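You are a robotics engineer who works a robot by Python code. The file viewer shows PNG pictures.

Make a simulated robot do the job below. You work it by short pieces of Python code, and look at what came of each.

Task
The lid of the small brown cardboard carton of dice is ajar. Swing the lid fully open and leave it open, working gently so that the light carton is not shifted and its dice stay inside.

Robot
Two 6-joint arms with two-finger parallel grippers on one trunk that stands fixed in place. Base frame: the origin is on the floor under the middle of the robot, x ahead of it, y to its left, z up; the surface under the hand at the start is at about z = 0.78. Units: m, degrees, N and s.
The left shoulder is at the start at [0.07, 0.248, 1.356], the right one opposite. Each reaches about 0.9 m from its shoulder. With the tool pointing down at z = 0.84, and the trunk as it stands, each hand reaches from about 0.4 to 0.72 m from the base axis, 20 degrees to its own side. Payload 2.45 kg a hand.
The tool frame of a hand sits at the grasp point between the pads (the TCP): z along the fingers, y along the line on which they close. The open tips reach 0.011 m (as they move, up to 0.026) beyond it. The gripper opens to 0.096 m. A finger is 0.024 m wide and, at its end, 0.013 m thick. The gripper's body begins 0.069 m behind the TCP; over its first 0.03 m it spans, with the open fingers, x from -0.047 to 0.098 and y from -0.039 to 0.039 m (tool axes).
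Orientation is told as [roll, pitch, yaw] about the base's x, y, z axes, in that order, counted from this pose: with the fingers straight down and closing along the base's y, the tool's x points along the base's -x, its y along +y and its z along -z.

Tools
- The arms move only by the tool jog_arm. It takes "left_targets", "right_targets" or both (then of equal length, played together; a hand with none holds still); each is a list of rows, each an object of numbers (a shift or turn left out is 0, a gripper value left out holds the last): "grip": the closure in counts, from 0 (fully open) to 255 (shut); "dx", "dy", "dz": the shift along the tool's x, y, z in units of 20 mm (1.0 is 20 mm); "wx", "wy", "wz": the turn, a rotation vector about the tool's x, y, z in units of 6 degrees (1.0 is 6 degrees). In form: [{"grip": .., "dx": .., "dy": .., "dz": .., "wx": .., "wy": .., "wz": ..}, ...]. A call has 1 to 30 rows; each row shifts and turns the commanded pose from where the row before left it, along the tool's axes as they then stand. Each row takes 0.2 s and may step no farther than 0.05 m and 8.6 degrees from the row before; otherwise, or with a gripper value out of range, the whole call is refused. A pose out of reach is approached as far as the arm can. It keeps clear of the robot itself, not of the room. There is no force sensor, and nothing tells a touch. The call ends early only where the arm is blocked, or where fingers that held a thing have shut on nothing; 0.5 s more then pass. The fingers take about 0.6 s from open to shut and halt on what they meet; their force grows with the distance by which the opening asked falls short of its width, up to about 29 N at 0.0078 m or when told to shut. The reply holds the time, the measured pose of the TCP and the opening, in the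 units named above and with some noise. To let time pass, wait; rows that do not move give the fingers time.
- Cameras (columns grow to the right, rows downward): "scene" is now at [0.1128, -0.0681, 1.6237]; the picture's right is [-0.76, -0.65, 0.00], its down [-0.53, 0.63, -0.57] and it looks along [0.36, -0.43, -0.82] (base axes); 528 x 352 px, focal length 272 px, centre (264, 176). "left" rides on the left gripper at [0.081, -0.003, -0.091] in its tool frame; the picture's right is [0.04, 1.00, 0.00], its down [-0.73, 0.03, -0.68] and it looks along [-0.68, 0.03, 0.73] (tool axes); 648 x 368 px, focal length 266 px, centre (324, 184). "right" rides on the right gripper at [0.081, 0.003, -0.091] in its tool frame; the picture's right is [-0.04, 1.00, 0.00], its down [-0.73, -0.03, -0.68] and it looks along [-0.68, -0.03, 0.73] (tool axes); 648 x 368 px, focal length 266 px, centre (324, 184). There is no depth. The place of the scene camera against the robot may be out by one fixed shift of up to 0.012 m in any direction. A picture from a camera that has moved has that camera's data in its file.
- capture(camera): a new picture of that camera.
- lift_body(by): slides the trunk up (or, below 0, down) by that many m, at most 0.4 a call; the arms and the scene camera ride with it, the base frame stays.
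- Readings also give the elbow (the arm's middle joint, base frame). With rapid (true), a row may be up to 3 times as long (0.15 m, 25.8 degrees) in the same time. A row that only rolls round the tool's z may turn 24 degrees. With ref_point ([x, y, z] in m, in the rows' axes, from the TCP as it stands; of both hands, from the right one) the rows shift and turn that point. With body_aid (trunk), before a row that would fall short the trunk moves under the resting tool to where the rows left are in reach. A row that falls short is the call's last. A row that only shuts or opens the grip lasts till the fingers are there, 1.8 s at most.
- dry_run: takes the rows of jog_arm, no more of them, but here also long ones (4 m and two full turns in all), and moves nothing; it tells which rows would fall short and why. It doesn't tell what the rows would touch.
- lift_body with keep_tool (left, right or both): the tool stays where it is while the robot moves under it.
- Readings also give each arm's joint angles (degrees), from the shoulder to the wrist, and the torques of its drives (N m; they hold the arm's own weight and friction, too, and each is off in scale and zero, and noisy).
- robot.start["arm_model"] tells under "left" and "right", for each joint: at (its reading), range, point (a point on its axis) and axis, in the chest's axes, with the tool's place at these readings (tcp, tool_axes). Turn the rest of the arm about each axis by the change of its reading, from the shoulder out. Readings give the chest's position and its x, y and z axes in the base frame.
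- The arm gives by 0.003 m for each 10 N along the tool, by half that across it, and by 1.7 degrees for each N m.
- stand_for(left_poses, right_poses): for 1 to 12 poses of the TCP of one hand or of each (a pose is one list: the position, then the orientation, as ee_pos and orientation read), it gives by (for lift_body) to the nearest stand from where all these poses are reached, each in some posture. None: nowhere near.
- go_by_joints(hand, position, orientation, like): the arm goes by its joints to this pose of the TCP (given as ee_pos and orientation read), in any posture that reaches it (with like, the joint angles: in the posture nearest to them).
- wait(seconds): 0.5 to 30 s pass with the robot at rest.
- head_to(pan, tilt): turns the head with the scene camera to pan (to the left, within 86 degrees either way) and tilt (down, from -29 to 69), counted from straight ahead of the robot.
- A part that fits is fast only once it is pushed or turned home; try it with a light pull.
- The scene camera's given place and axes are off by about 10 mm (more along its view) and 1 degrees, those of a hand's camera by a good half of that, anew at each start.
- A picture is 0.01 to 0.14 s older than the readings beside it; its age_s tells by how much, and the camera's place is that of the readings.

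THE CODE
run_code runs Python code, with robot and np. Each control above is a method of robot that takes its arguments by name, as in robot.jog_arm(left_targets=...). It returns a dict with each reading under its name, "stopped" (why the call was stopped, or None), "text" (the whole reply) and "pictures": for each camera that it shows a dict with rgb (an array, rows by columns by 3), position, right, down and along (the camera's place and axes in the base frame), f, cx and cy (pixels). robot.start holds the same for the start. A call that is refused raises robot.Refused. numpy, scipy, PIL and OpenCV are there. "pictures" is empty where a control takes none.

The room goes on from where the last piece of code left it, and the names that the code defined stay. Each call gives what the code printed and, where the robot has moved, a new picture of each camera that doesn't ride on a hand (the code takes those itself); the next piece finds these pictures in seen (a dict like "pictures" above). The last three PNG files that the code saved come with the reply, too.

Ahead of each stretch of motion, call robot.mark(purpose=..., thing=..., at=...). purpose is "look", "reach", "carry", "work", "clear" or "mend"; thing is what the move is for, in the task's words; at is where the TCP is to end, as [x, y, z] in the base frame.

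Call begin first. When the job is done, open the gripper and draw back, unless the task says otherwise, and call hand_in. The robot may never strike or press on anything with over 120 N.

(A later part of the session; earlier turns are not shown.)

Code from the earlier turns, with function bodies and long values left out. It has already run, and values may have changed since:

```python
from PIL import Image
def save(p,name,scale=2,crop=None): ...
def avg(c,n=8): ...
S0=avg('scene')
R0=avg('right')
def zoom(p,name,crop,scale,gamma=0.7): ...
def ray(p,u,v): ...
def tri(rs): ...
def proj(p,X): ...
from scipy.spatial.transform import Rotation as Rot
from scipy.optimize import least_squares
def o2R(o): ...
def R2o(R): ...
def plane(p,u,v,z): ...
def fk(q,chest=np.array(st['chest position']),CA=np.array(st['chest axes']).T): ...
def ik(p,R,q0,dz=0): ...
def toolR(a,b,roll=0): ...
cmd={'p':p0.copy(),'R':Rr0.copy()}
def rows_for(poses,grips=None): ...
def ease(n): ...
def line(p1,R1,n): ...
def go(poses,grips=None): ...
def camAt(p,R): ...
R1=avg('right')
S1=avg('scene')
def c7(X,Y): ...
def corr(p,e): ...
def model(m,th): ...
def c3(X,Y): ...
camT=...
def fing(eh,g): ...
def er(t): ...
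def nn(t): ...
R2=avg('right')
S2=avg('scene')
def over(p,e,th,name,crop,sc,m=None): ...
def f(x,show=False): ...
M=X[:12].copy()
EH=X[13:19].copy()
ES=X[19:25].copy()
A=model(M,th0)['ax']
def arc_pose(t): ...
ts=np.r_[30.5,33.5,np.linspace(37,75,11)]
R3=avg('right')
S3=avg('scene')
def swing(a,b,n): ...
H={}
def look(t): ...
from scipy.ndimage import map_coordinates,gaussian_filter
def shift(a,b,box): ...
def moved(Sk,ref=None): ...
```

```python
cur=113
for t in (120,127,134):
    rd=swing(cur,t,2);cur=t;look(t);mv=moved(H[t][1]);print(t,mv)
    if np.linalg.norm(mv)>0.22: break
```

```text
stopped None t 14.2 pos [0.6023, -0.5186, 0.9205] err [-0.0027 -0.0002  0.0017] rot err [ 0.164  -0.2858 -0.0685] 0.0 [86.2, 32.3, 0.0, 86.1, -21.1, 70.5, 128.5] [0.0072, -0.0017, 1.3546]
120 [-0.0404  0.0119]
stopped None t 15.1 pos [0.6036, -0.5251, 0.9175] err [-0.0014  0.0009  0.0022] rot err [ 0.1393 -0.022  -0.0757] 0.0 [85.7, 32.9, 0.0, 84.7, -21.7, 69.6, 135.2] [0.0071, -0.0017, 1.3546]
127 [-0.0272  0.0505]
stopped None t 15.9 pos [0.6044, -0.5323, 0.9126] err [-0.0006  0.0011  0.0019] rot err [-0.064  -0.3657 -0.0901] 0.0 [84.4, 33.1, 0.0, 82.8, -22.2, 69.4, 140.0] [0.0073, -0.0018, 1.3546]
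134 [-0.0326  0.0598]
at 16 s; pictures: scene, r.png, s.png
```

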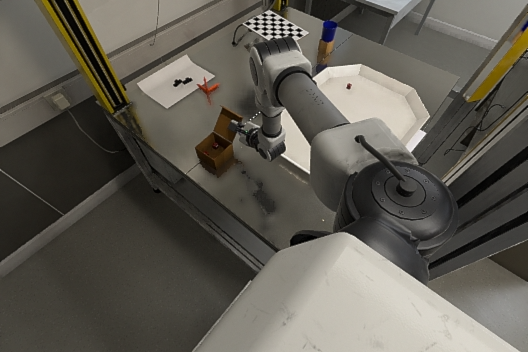

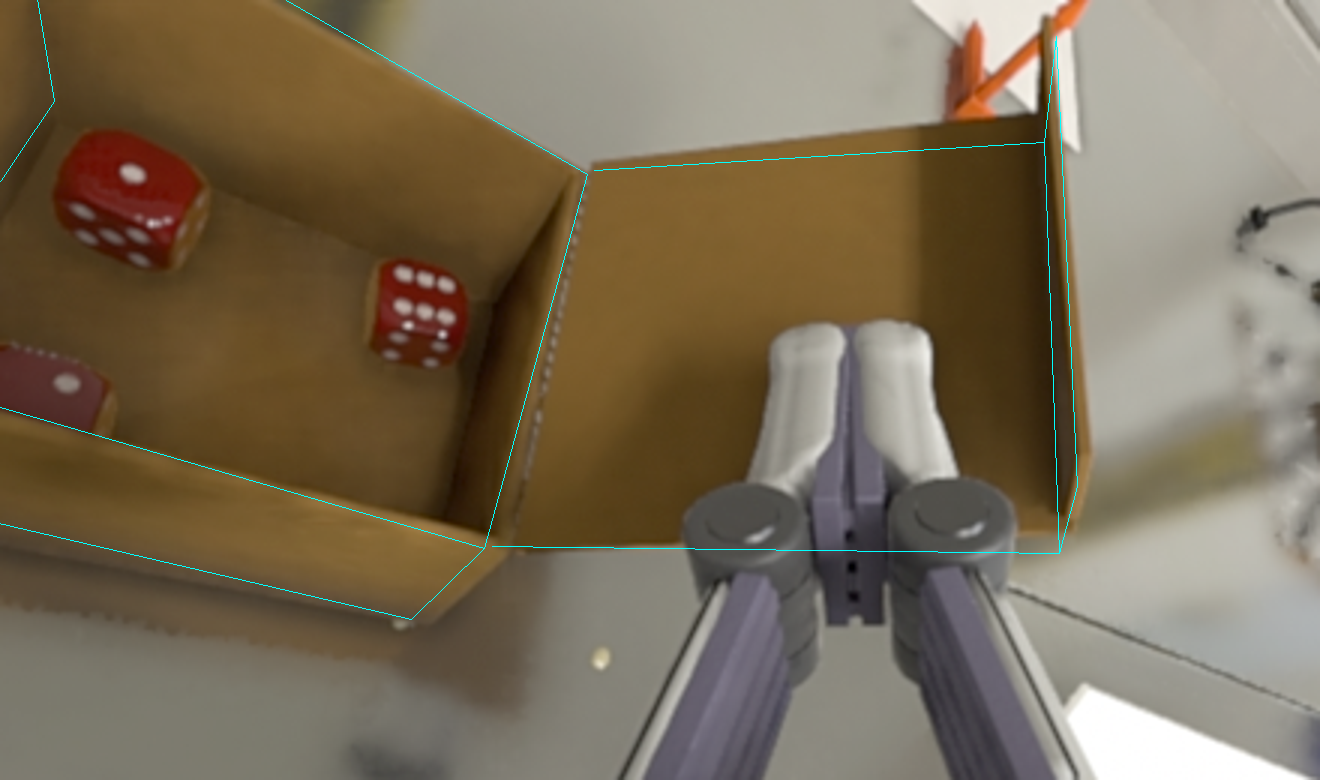

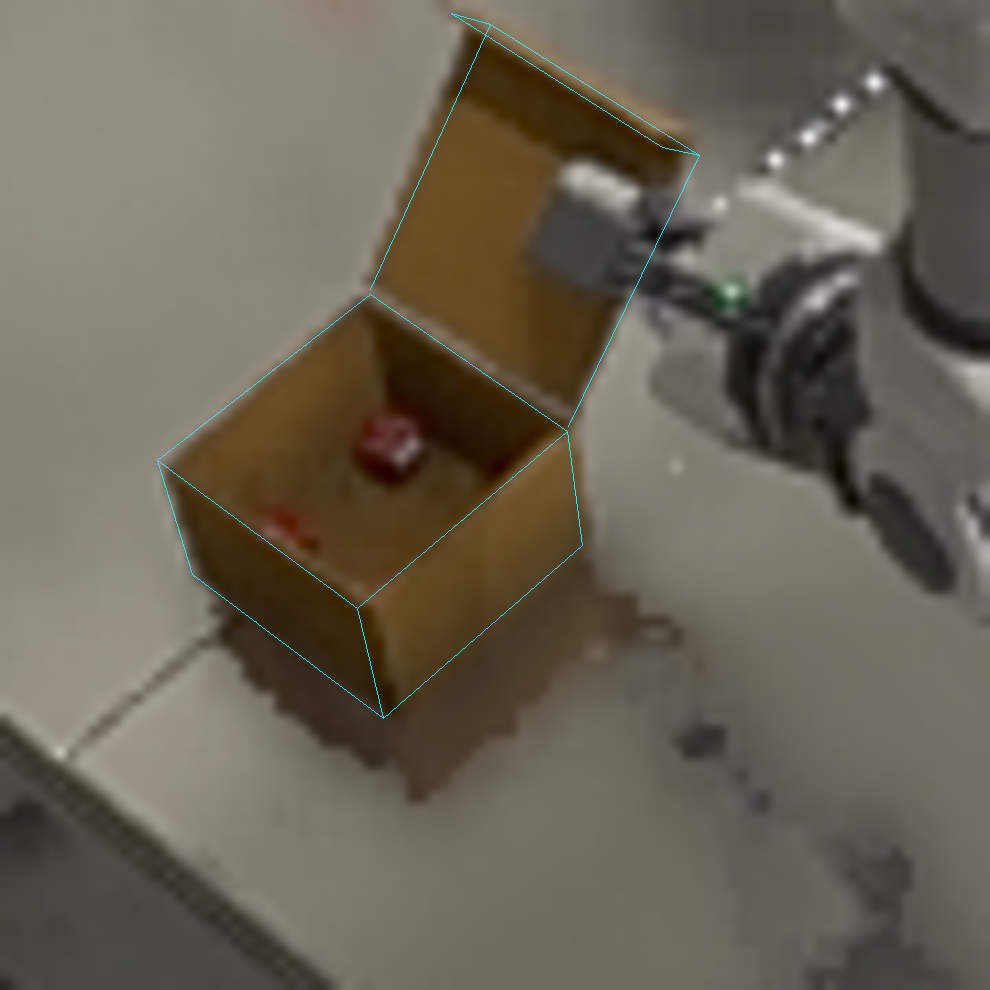

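```python
print('tray corner',tri([ray(corr(R1,EH),170,153.5),ray(corr(R2,EH),114,212),ray(corr(R0,EH),173,157)]))
for t in (141,148,155,162):
    rd=swing(cur,t,2);cur=t;look(t);mv=moved(H[t][1]);print(t,mv)
    if np.linalg.norm(mv)>0.22: break
```

```text
tray corner (array([ 0.5408, -0.586 ,  0.8264]), [np.float64(0.014445258769371935), np.float64(0.03979880032882998), np.float64(0.04690120363111001)])
stopped None t 16.7 pos [0.603, -0.5392, 0.9072] err [-0.002   0.0009  0.002 ] rot err [ 0.0383 -0.1094  0.0758] 0.0 [83.2, 33.4, 0.0, 80.9, -23.0, 68.6, 145.1] [0.0072, -0.0019, 1.3546]
141 [-0.0601  0.0041]
stopped None t 17.6 pos [0.6025, -0.5452, 0.9009] err [-0.0025  0.0005  0.0015] rot err [ 0.1359 -0.0157 -0.007 ] 0.0 [82.2, 33.4, 0.0, 79.3, -23.1, 68.0, 149.9] [0.0072, -0.0018, 1.3546]
148 [-0.0567  0.0477]
stopped None t 18.3 pos [0.6023, -0.5487, 0.8956] err [-0.0027  0.0014  0.0018] rot err [-0.326  -0.1662 -0.049 ] 0.0 [80.9, 33.3, 0.0, 77.5, -23.1, 67.9, 152.1] [0.0072, -0.0017, 1.3546]
155 [ 0.0092 -0.5036]
at 18 s; pictures: scene, r.png, s.png
```

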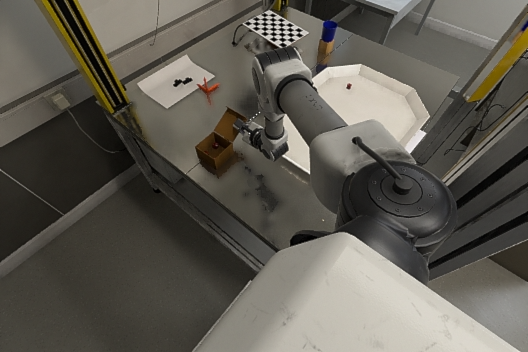

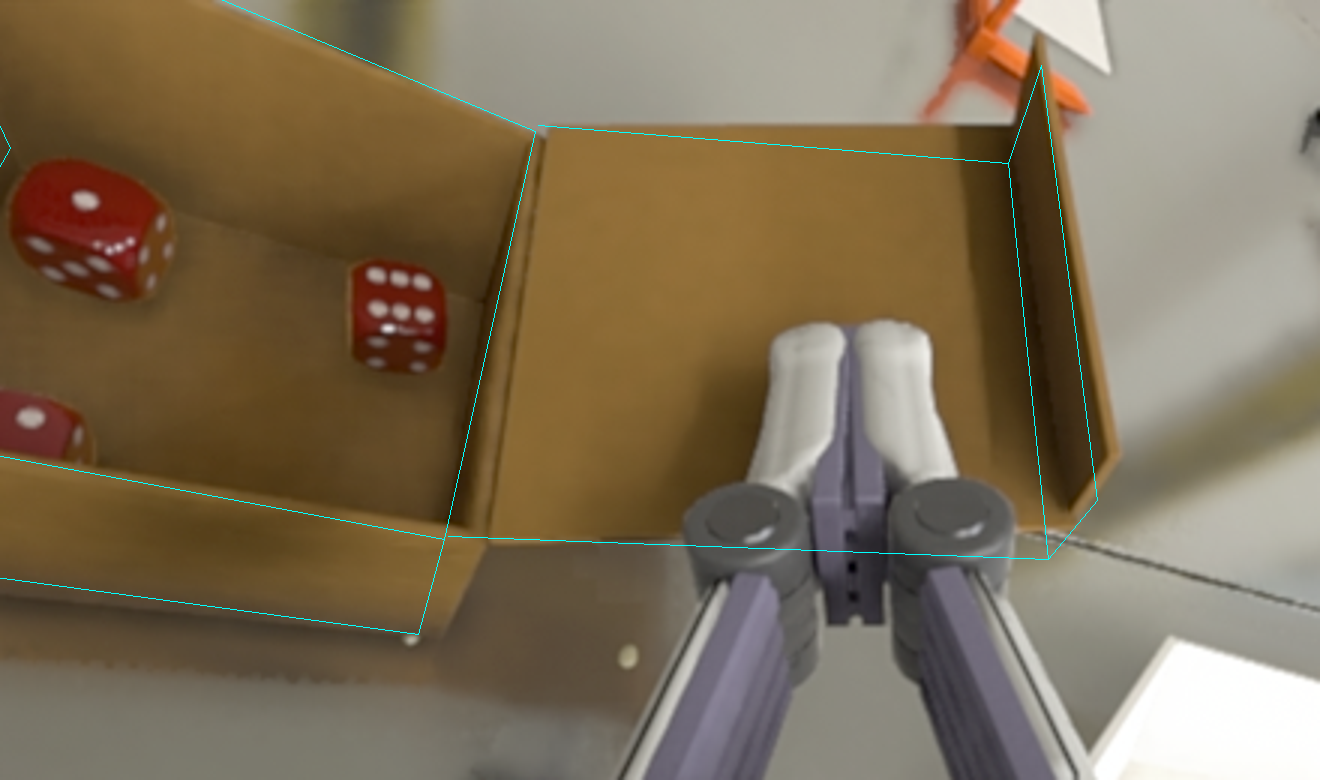

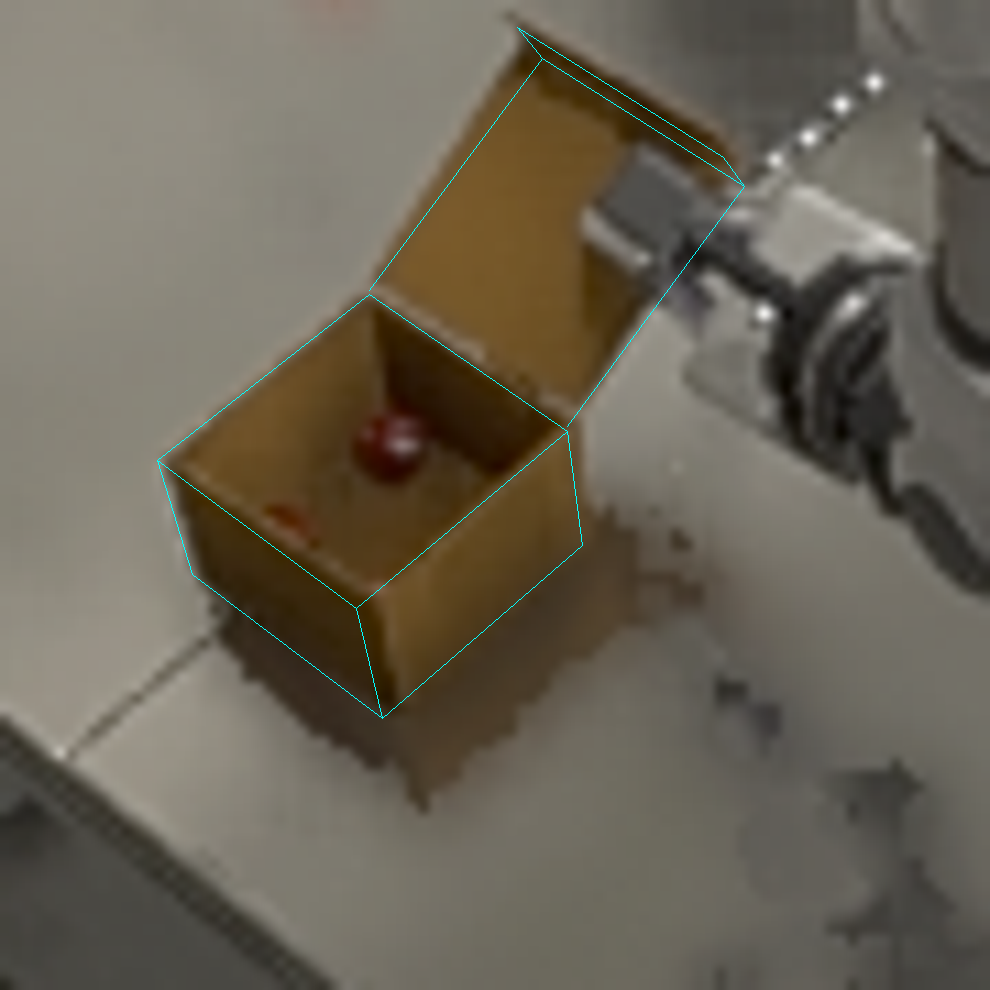

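```python
for t in (141,148,155): zoom(H[t][0],f'h{t}.png',(0,0,450,240),3,0.65)
for t in (141,148,155):
    ref=H[134][1];Sk=H[t][1];b=shift(ref,Sk,(160,92,180,112))
    print(t,[ (shift(ref,Sk,bx)-b).round(2) for bx in [(191,140,201,152),(208,154,220,168),(208,128,220,140)]])
```

```text
141 [array([-0.04, -0.05]), array([0.11, 0.15]), array([ 0.02, -0.05])]
148 [array([-0.02, -0.02]), array([0.07, 0.12]), array([ 0.09, -0.06])]
155 [array([ 0.04, -0.59]), array([ 0.27, -0.45]), array([ 0.47, -0.39])]
at 18 s; pictures: h141.png, h148.png, h155.png
```

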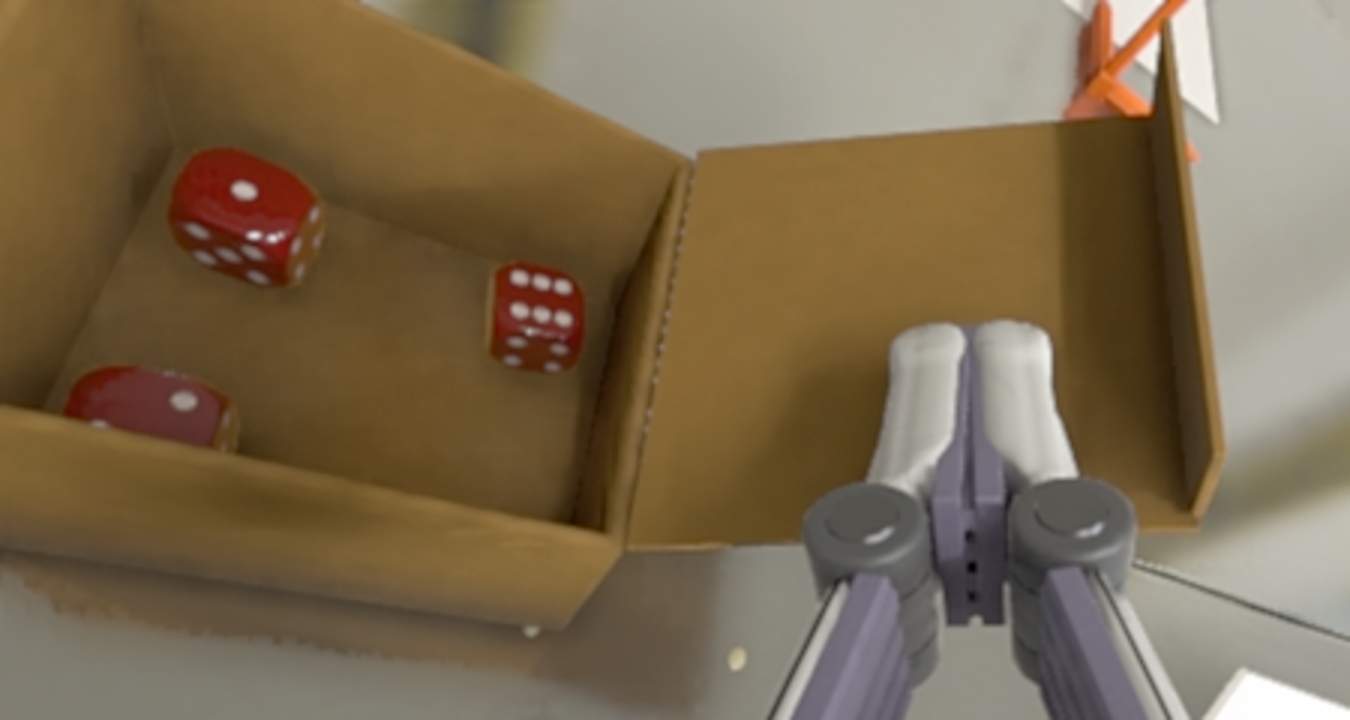

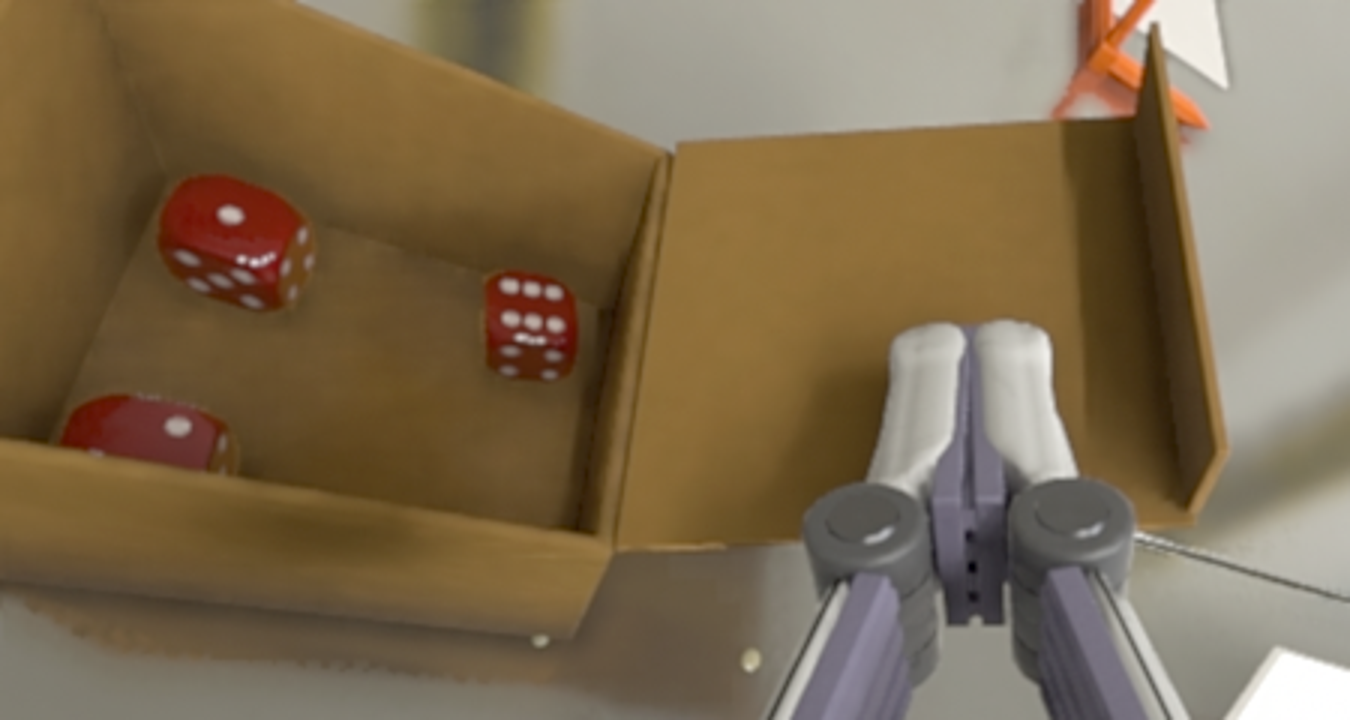

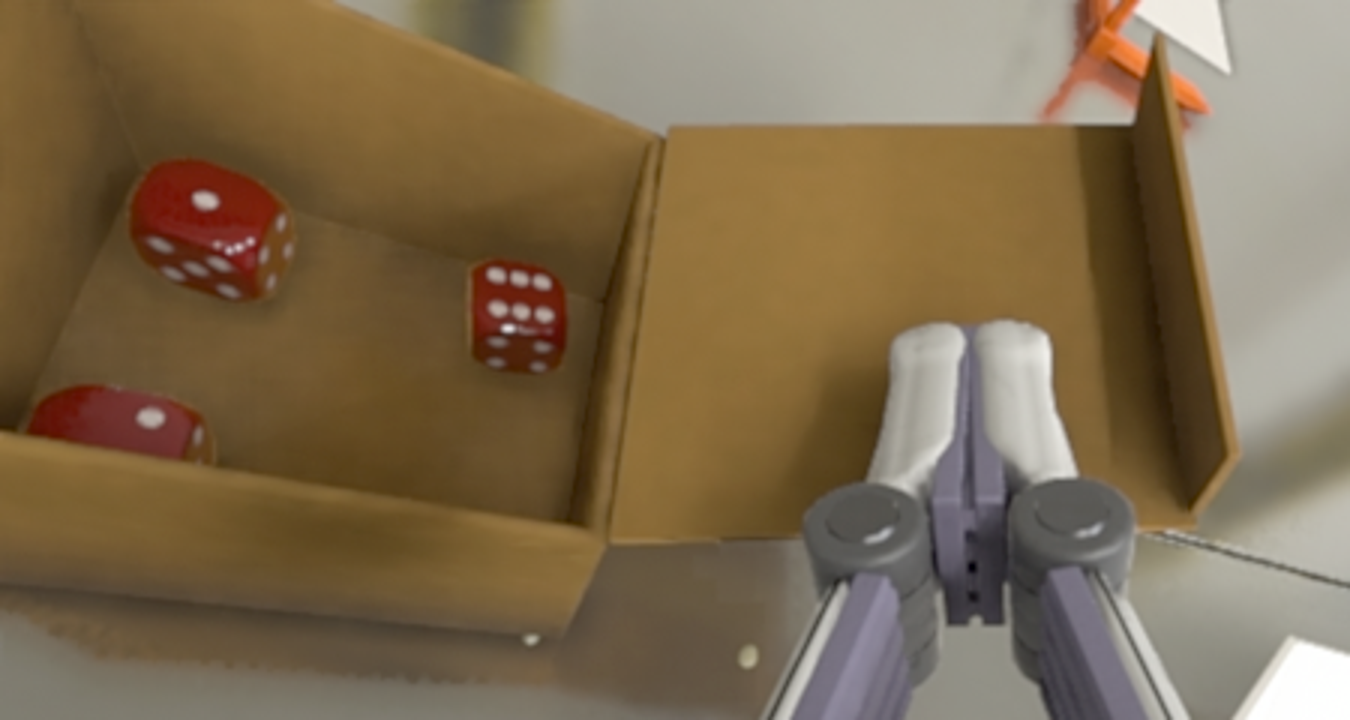

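```python
ks='pA pB p6 hf hn hnb kf kn lf ln tf tn'.split()
O={141:[(243,190),(183,401),(541,299),(692,162),(622,545),(563,627),(699,151),(627,550),(1152,116),(1199,529),(1166,17),(1224,455)],
148:[(230,214),(178,426),(532,305),(672,155),(612,546),(572,637),(677,142),(616,552),(1134,118),(1194,525),(1155,23),(1228,455)],
155:[(205,200),(150,417),(519,295),(662,139),(605,540),(562,637),(668,128),(609,545),(1134,126),(1194,528),(1159,35),(1240,457)]}
Qb=model(M,0);Qb.update(pA=np.array([0.68,-0.425,0.80]),pB=np.array([0.64,-0.425,0.80]),p6=np.array([0.68,-0.48,0.80]))
B=np.array([Qb[k] for k in ks]);sg=np.array([.02]*3+[.0012]*9)[:,None]
def g(x):
    Pn=B+x[:36].reshape(12,3);ax=A+[0,x[36],x[37]];rs=[(x[:36].reshape(12,3)/sg).ravel(),x[36:38]/0.002]
    for i,t in enumerate(O):
        y=x[38+7*i:45+7*i];Pq=Pn.copy();Pq[6:]=Rot.from_euler('x',y[6],degrees=True).apply(Pq[6:]-ax)+ax
        Pq=Rot.from_rotvec(np.radians(y[3:6])).apply(Pq-Qb['hnb'])+Qb['hnb']+y[:3]
        rs.append((proj(corr(H[t][0],EH),Pq)-np.array(O[t])/3).ravel()/0.4)
    return np.concatenate(rs)
x0=np.zeros(59);x0[[44,51,58]]=[137,143,147]
s2=least_squares(g,x0,x_scale='jac');print(s2.x[38:].reshape(3,7),np.abs(s2.fun).max())
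C=np.linalg.inv(s2.jac.T@s2.jac);print(np.sqrt(C[51,51]),np.sqrt(C[51,51]+C[58,58]-2*C[51,58]))
```

```text
[[  0.0023  -0.0066  -0.0001  -0.4942  -0.0633   2.7932 140.1787]
 [  0.0012  -0.005   -0.      -0.3942  -0.0962   2.8953 147.0913]
 [  0.0015  -0.0049  -0.0022   1.1896  -0.045    2.6447 150.4576]] 1.2022019250814253
1.6115577524608804 0.34148851704566136
at 18 s; pictures: none, as the robot has not moved
```

```python
pend=np.array([0.50,-0.50,1.01])
robot.mark(purpose="clear",thing="lid of the carton of dice",at=[float(v) for v in pend])
pc,Rc=cmd['p'].copy(),cmd['R'].copy()
dirn=np.array([0,0.72,0.69])
poses=[(pc+dirn*0.002,Rc),(pc+dirn*0.0045,Rc),(pc+dirn*0.008+[-0.001,0,0.001],Rc),(pc+dirn*0.012+[-0.005,0,0.005],Rc)]
rd=go(poses);look(150);print(moved(H[150][1]))
```

```text
stopped None t 19.4 pos [0.5988, -0.5411, 0.9101] err [-0.0012  0.0003  0.0031] rot err [-0.2477 -0.0661 -0.1942] 0.0 [83.8, 34.0, 0.0, 82.3, -23.0, 69.3, 149.6] [0.0069, -0.0016, 1.3546]
[ 0.0633 -0.0015]
at 19 s; pictures: scene, r.png, s.png
```

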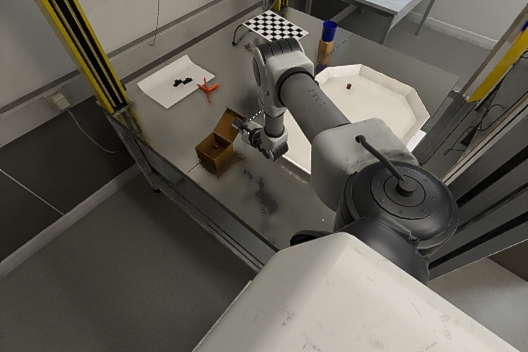

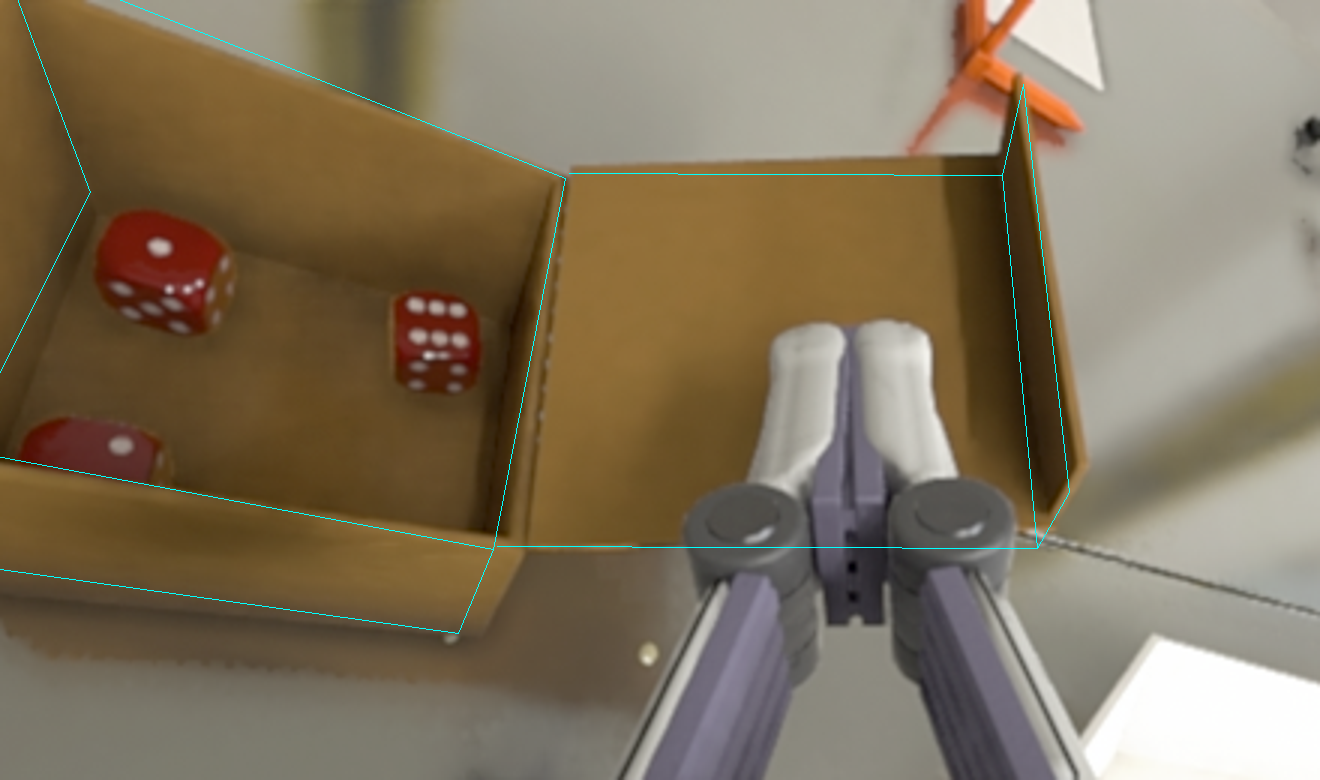

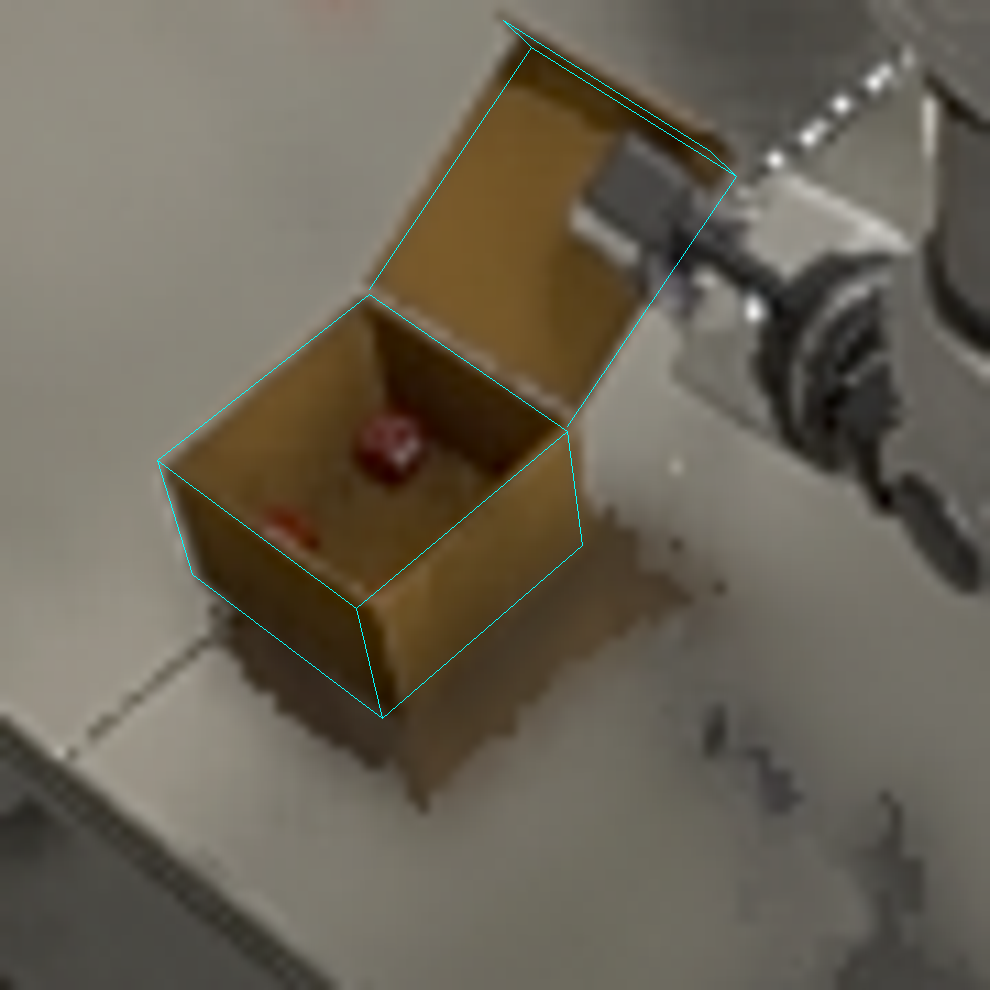

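```python
O[150]=[(279,246),(241,445),(558,323),(686,178),(644,548),(601,634),(691,167),(650,552),(1121,155),(1170,530),(1138,72),(1207,463)]
s3=least_squares(g,np.r_[s2.x,s2.x[-7:]],x_scale='jac');print(s3.x[38:].reshape(4,7))
for nm,Sk in [('S1',S1),('S2',S2),(103,H[103][1]),(113,H[113][1]),(134,H[134][1]),(150,H[150][1])]:
    b=shift(S0,Sk,(160,92,180,112));print(nm,b.round(2),[(shift(S0,Sk,bx)-b).round(2) for bx in [(191,144,197,151),(208,164,218,173)]])
a=np.hstack([S0['rgb'][100:185,185:255],H[150][1]['rgb'][100:185,185:255]])
Image.fromarray((255*(a/255.)**0.7).astype(np.uint8)).resize((1400,850),Image.BICUBIC).save('cmp.png')
Rend=toolR(30,12,125)
def retreat():
    w=Rot.from_matrix(cmd['R'].T@Rend).as_rotvec()
    return [(cmd['p']+(pend-cmd['p'])*s_,cmd['R']@Rot.from_rotvec(w*s_).as_matrix()) for s_ in ease(8)]
Rend=cmd['R'].copy()
print(robot.dry_run(right_targets=rows_for(retreat()))['text'])
```

```text
[[  0.0022  -0.0065  -0.0002  -0.3205   0.0529   2.8233 140.2997]
 [  0.0011  -0.005   -0.0001  -0.2827   0.0331   2.902  147.2654]
 [  0.0013  -0.0048  -0.0022   1.2719   0.1015   2.6402 150.6582]
 [  0.0014  -0.0055  -0.0012  -0.0848  -0.1037   3.1633 150.3606]]
S1 [ 0.01 -0.06] [array([-0.02,  0.09]), array([ 0.11, -0.11])]
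S2 [ 0.03 -0.1 ] [array([-0.02,  0.1 ]), array([-1.07, -1.13])]
103 [-0.06 -0.08] [array([0.73, 0.43]), array([ 1.68, -0.36])]
113 [-0.04 -0.08] [array([0.7 , 0.43]), array([ 1.69, -0.3 ])]
134 [-0.08 -0.09] [array([0.7 , 0.48]), array([ 1.72, -0.37])]
150 [-0.06 -0.07] [array([0.73, 0.49]), array([ 1.9 , -0.31])]
every row is in reach
at 19 s; pictures: scene, cmp.png
```

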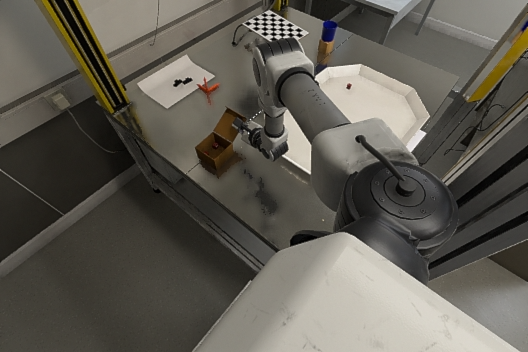

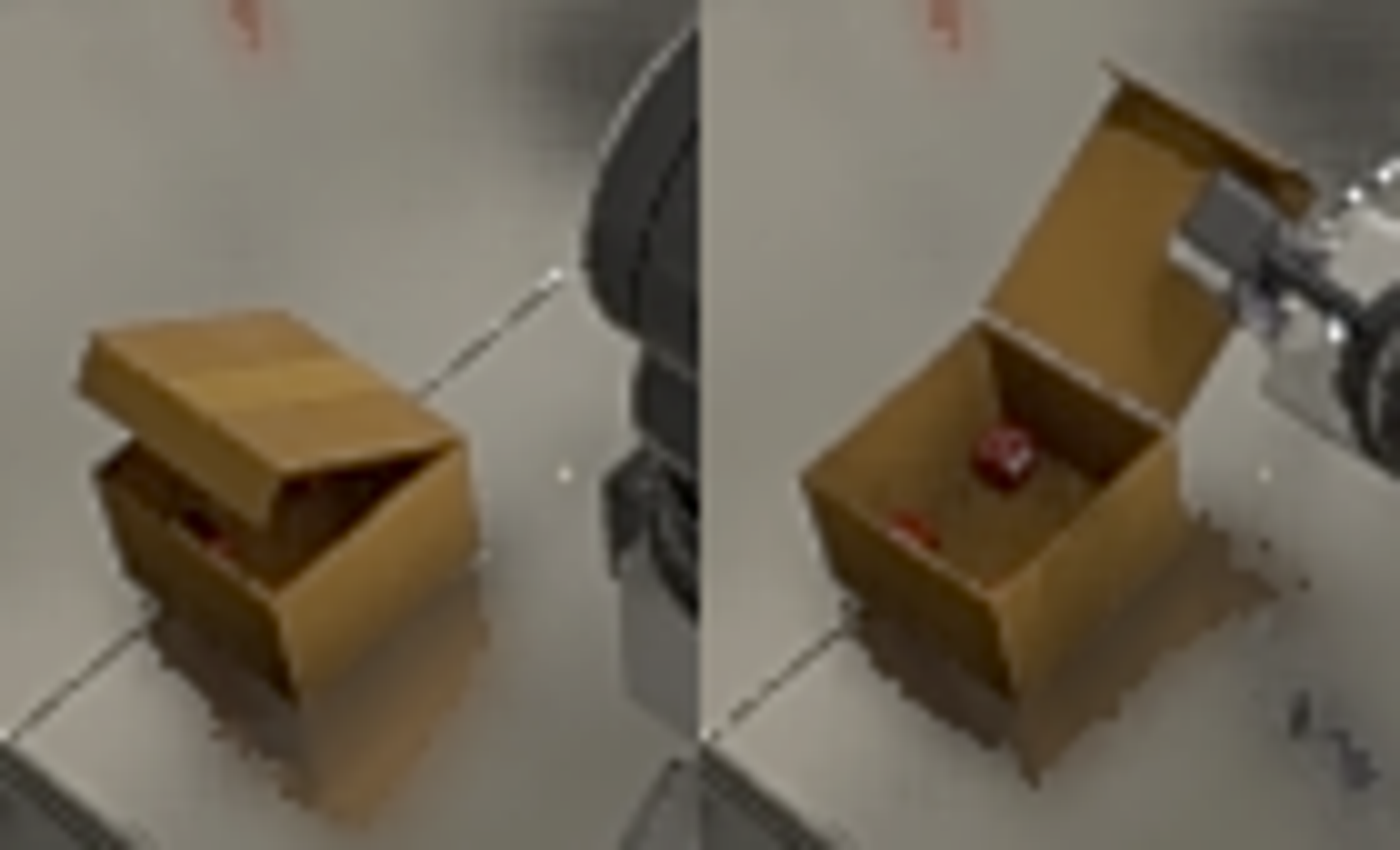

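```python
x=s3.x;ax=A+[0,x[36],x[37]]
ct=corr(camT,EH);Bt=np.stack([ct['right'],ct['down'],ct['along']],1)
for tip in ([-0.011,0.008,0.023],[-0.011,-0.008,0.023]):
  tc=Bt.T@(np.array(tip)-ct['position'])
  for i,t in enumerate(O):
    y=x[38+7*i:45+7*i];c=corr(H[t][0],EH);w=c['position']+np.stack([c['right'],c['down'],c['along']],1)@tc
    b=Rot.from_rotvec(np.radians(y[3:6])).inv().apply(w-Qb['hnb']-y[:3])+Qb['hnb']-ax
    print(tip[1],t,'x,r,n mm',np.round(1000*np.array([b[0],b@er(y[6]),b@nn(y[6])]),2))
```

```text
0.008 141 x,r,n mm [13.81 71.78 -4.86]
0.008 148 x,r,n mm [13.17 71.97 -5.55]
0.008 155 x,r,n mm [13.12 70.81 -5.55]
0.008 150 x,r,n mm [  7.79  70.92 -19.43]
-0.008 141 x,r,n mm [13.52 55.8  -5.65]
-0.008 148 x,r,n mm [13.39 55.97 -5.4 ]
-0.008 155 x,r,n mm [13.52 54.86 -4.3 ]
-0.008 150 x,r,n mm [  8.28  54.94 -18.67]
at 19 s; pictures: none, as the robot has not moved
```

```python
robot.mark(purpose="clear",thing="lid of the carton of dice",at=[float(v) for v in pend])
rd=go(retreat(),[255,255,255,215,145,70,0,0])
Rk=avg('right');Sk=avg('scene')
b=shift(H[150][1],Sk,(160,92,180,112))
print('body',moved(Sk,H[150][1]),'lid corner',shift(H[150][1],Sk,(219,103,232,116))-b)
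zoom(Rk,'r.png',(0,0,648,368),2);zoom(Sk,'s.png',(180,95,275,190),10)
```

```text
stopped None t 21.6 pos [0.4986, -0.4989, 1.0115] err [-0.0014  0.0011  0.0015] rot err [-0.1299 -0.0785 -0.117 ] 0.0961 [104.8, 53.1, 0.0, 117.1, -32.5, 78.1, 124.6] [0.0051, -0.0008, 1.3551]
body [-0.0894  0.1388] lid corner [-0.0756  0.0366]
at 22 s; pictures: scene, r.png, s.png
```

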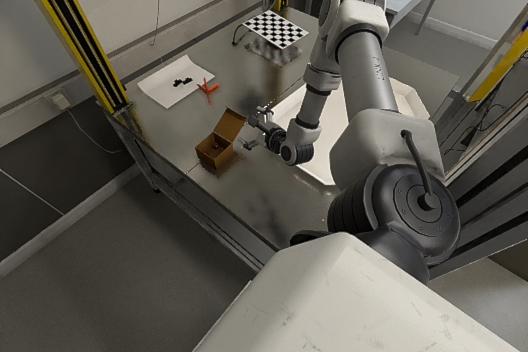

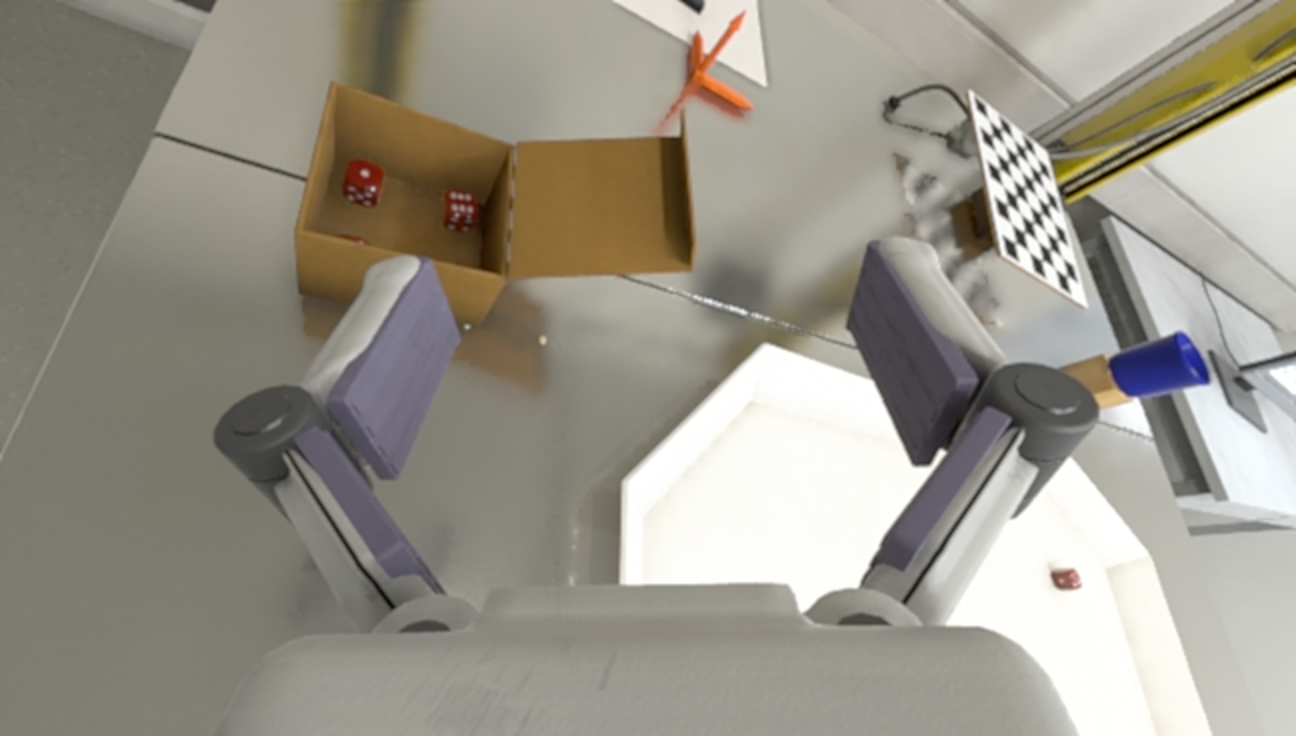

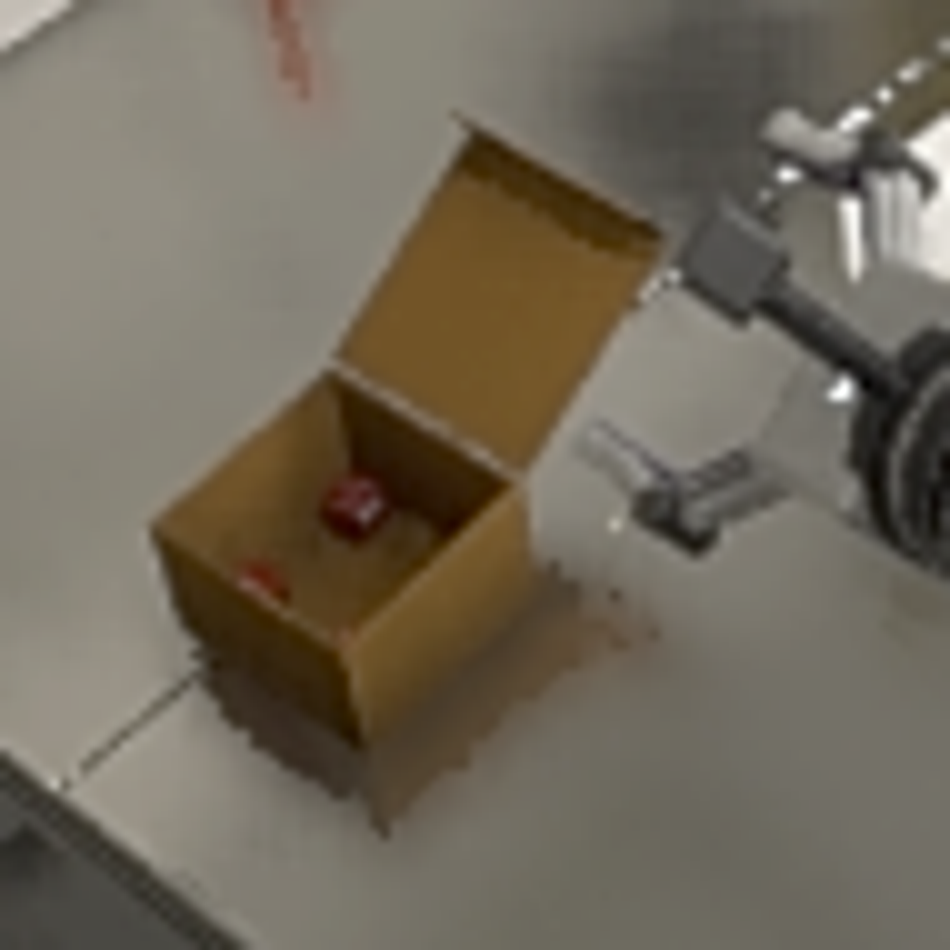

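Request:
hand_in()

```text
Handed in.
```

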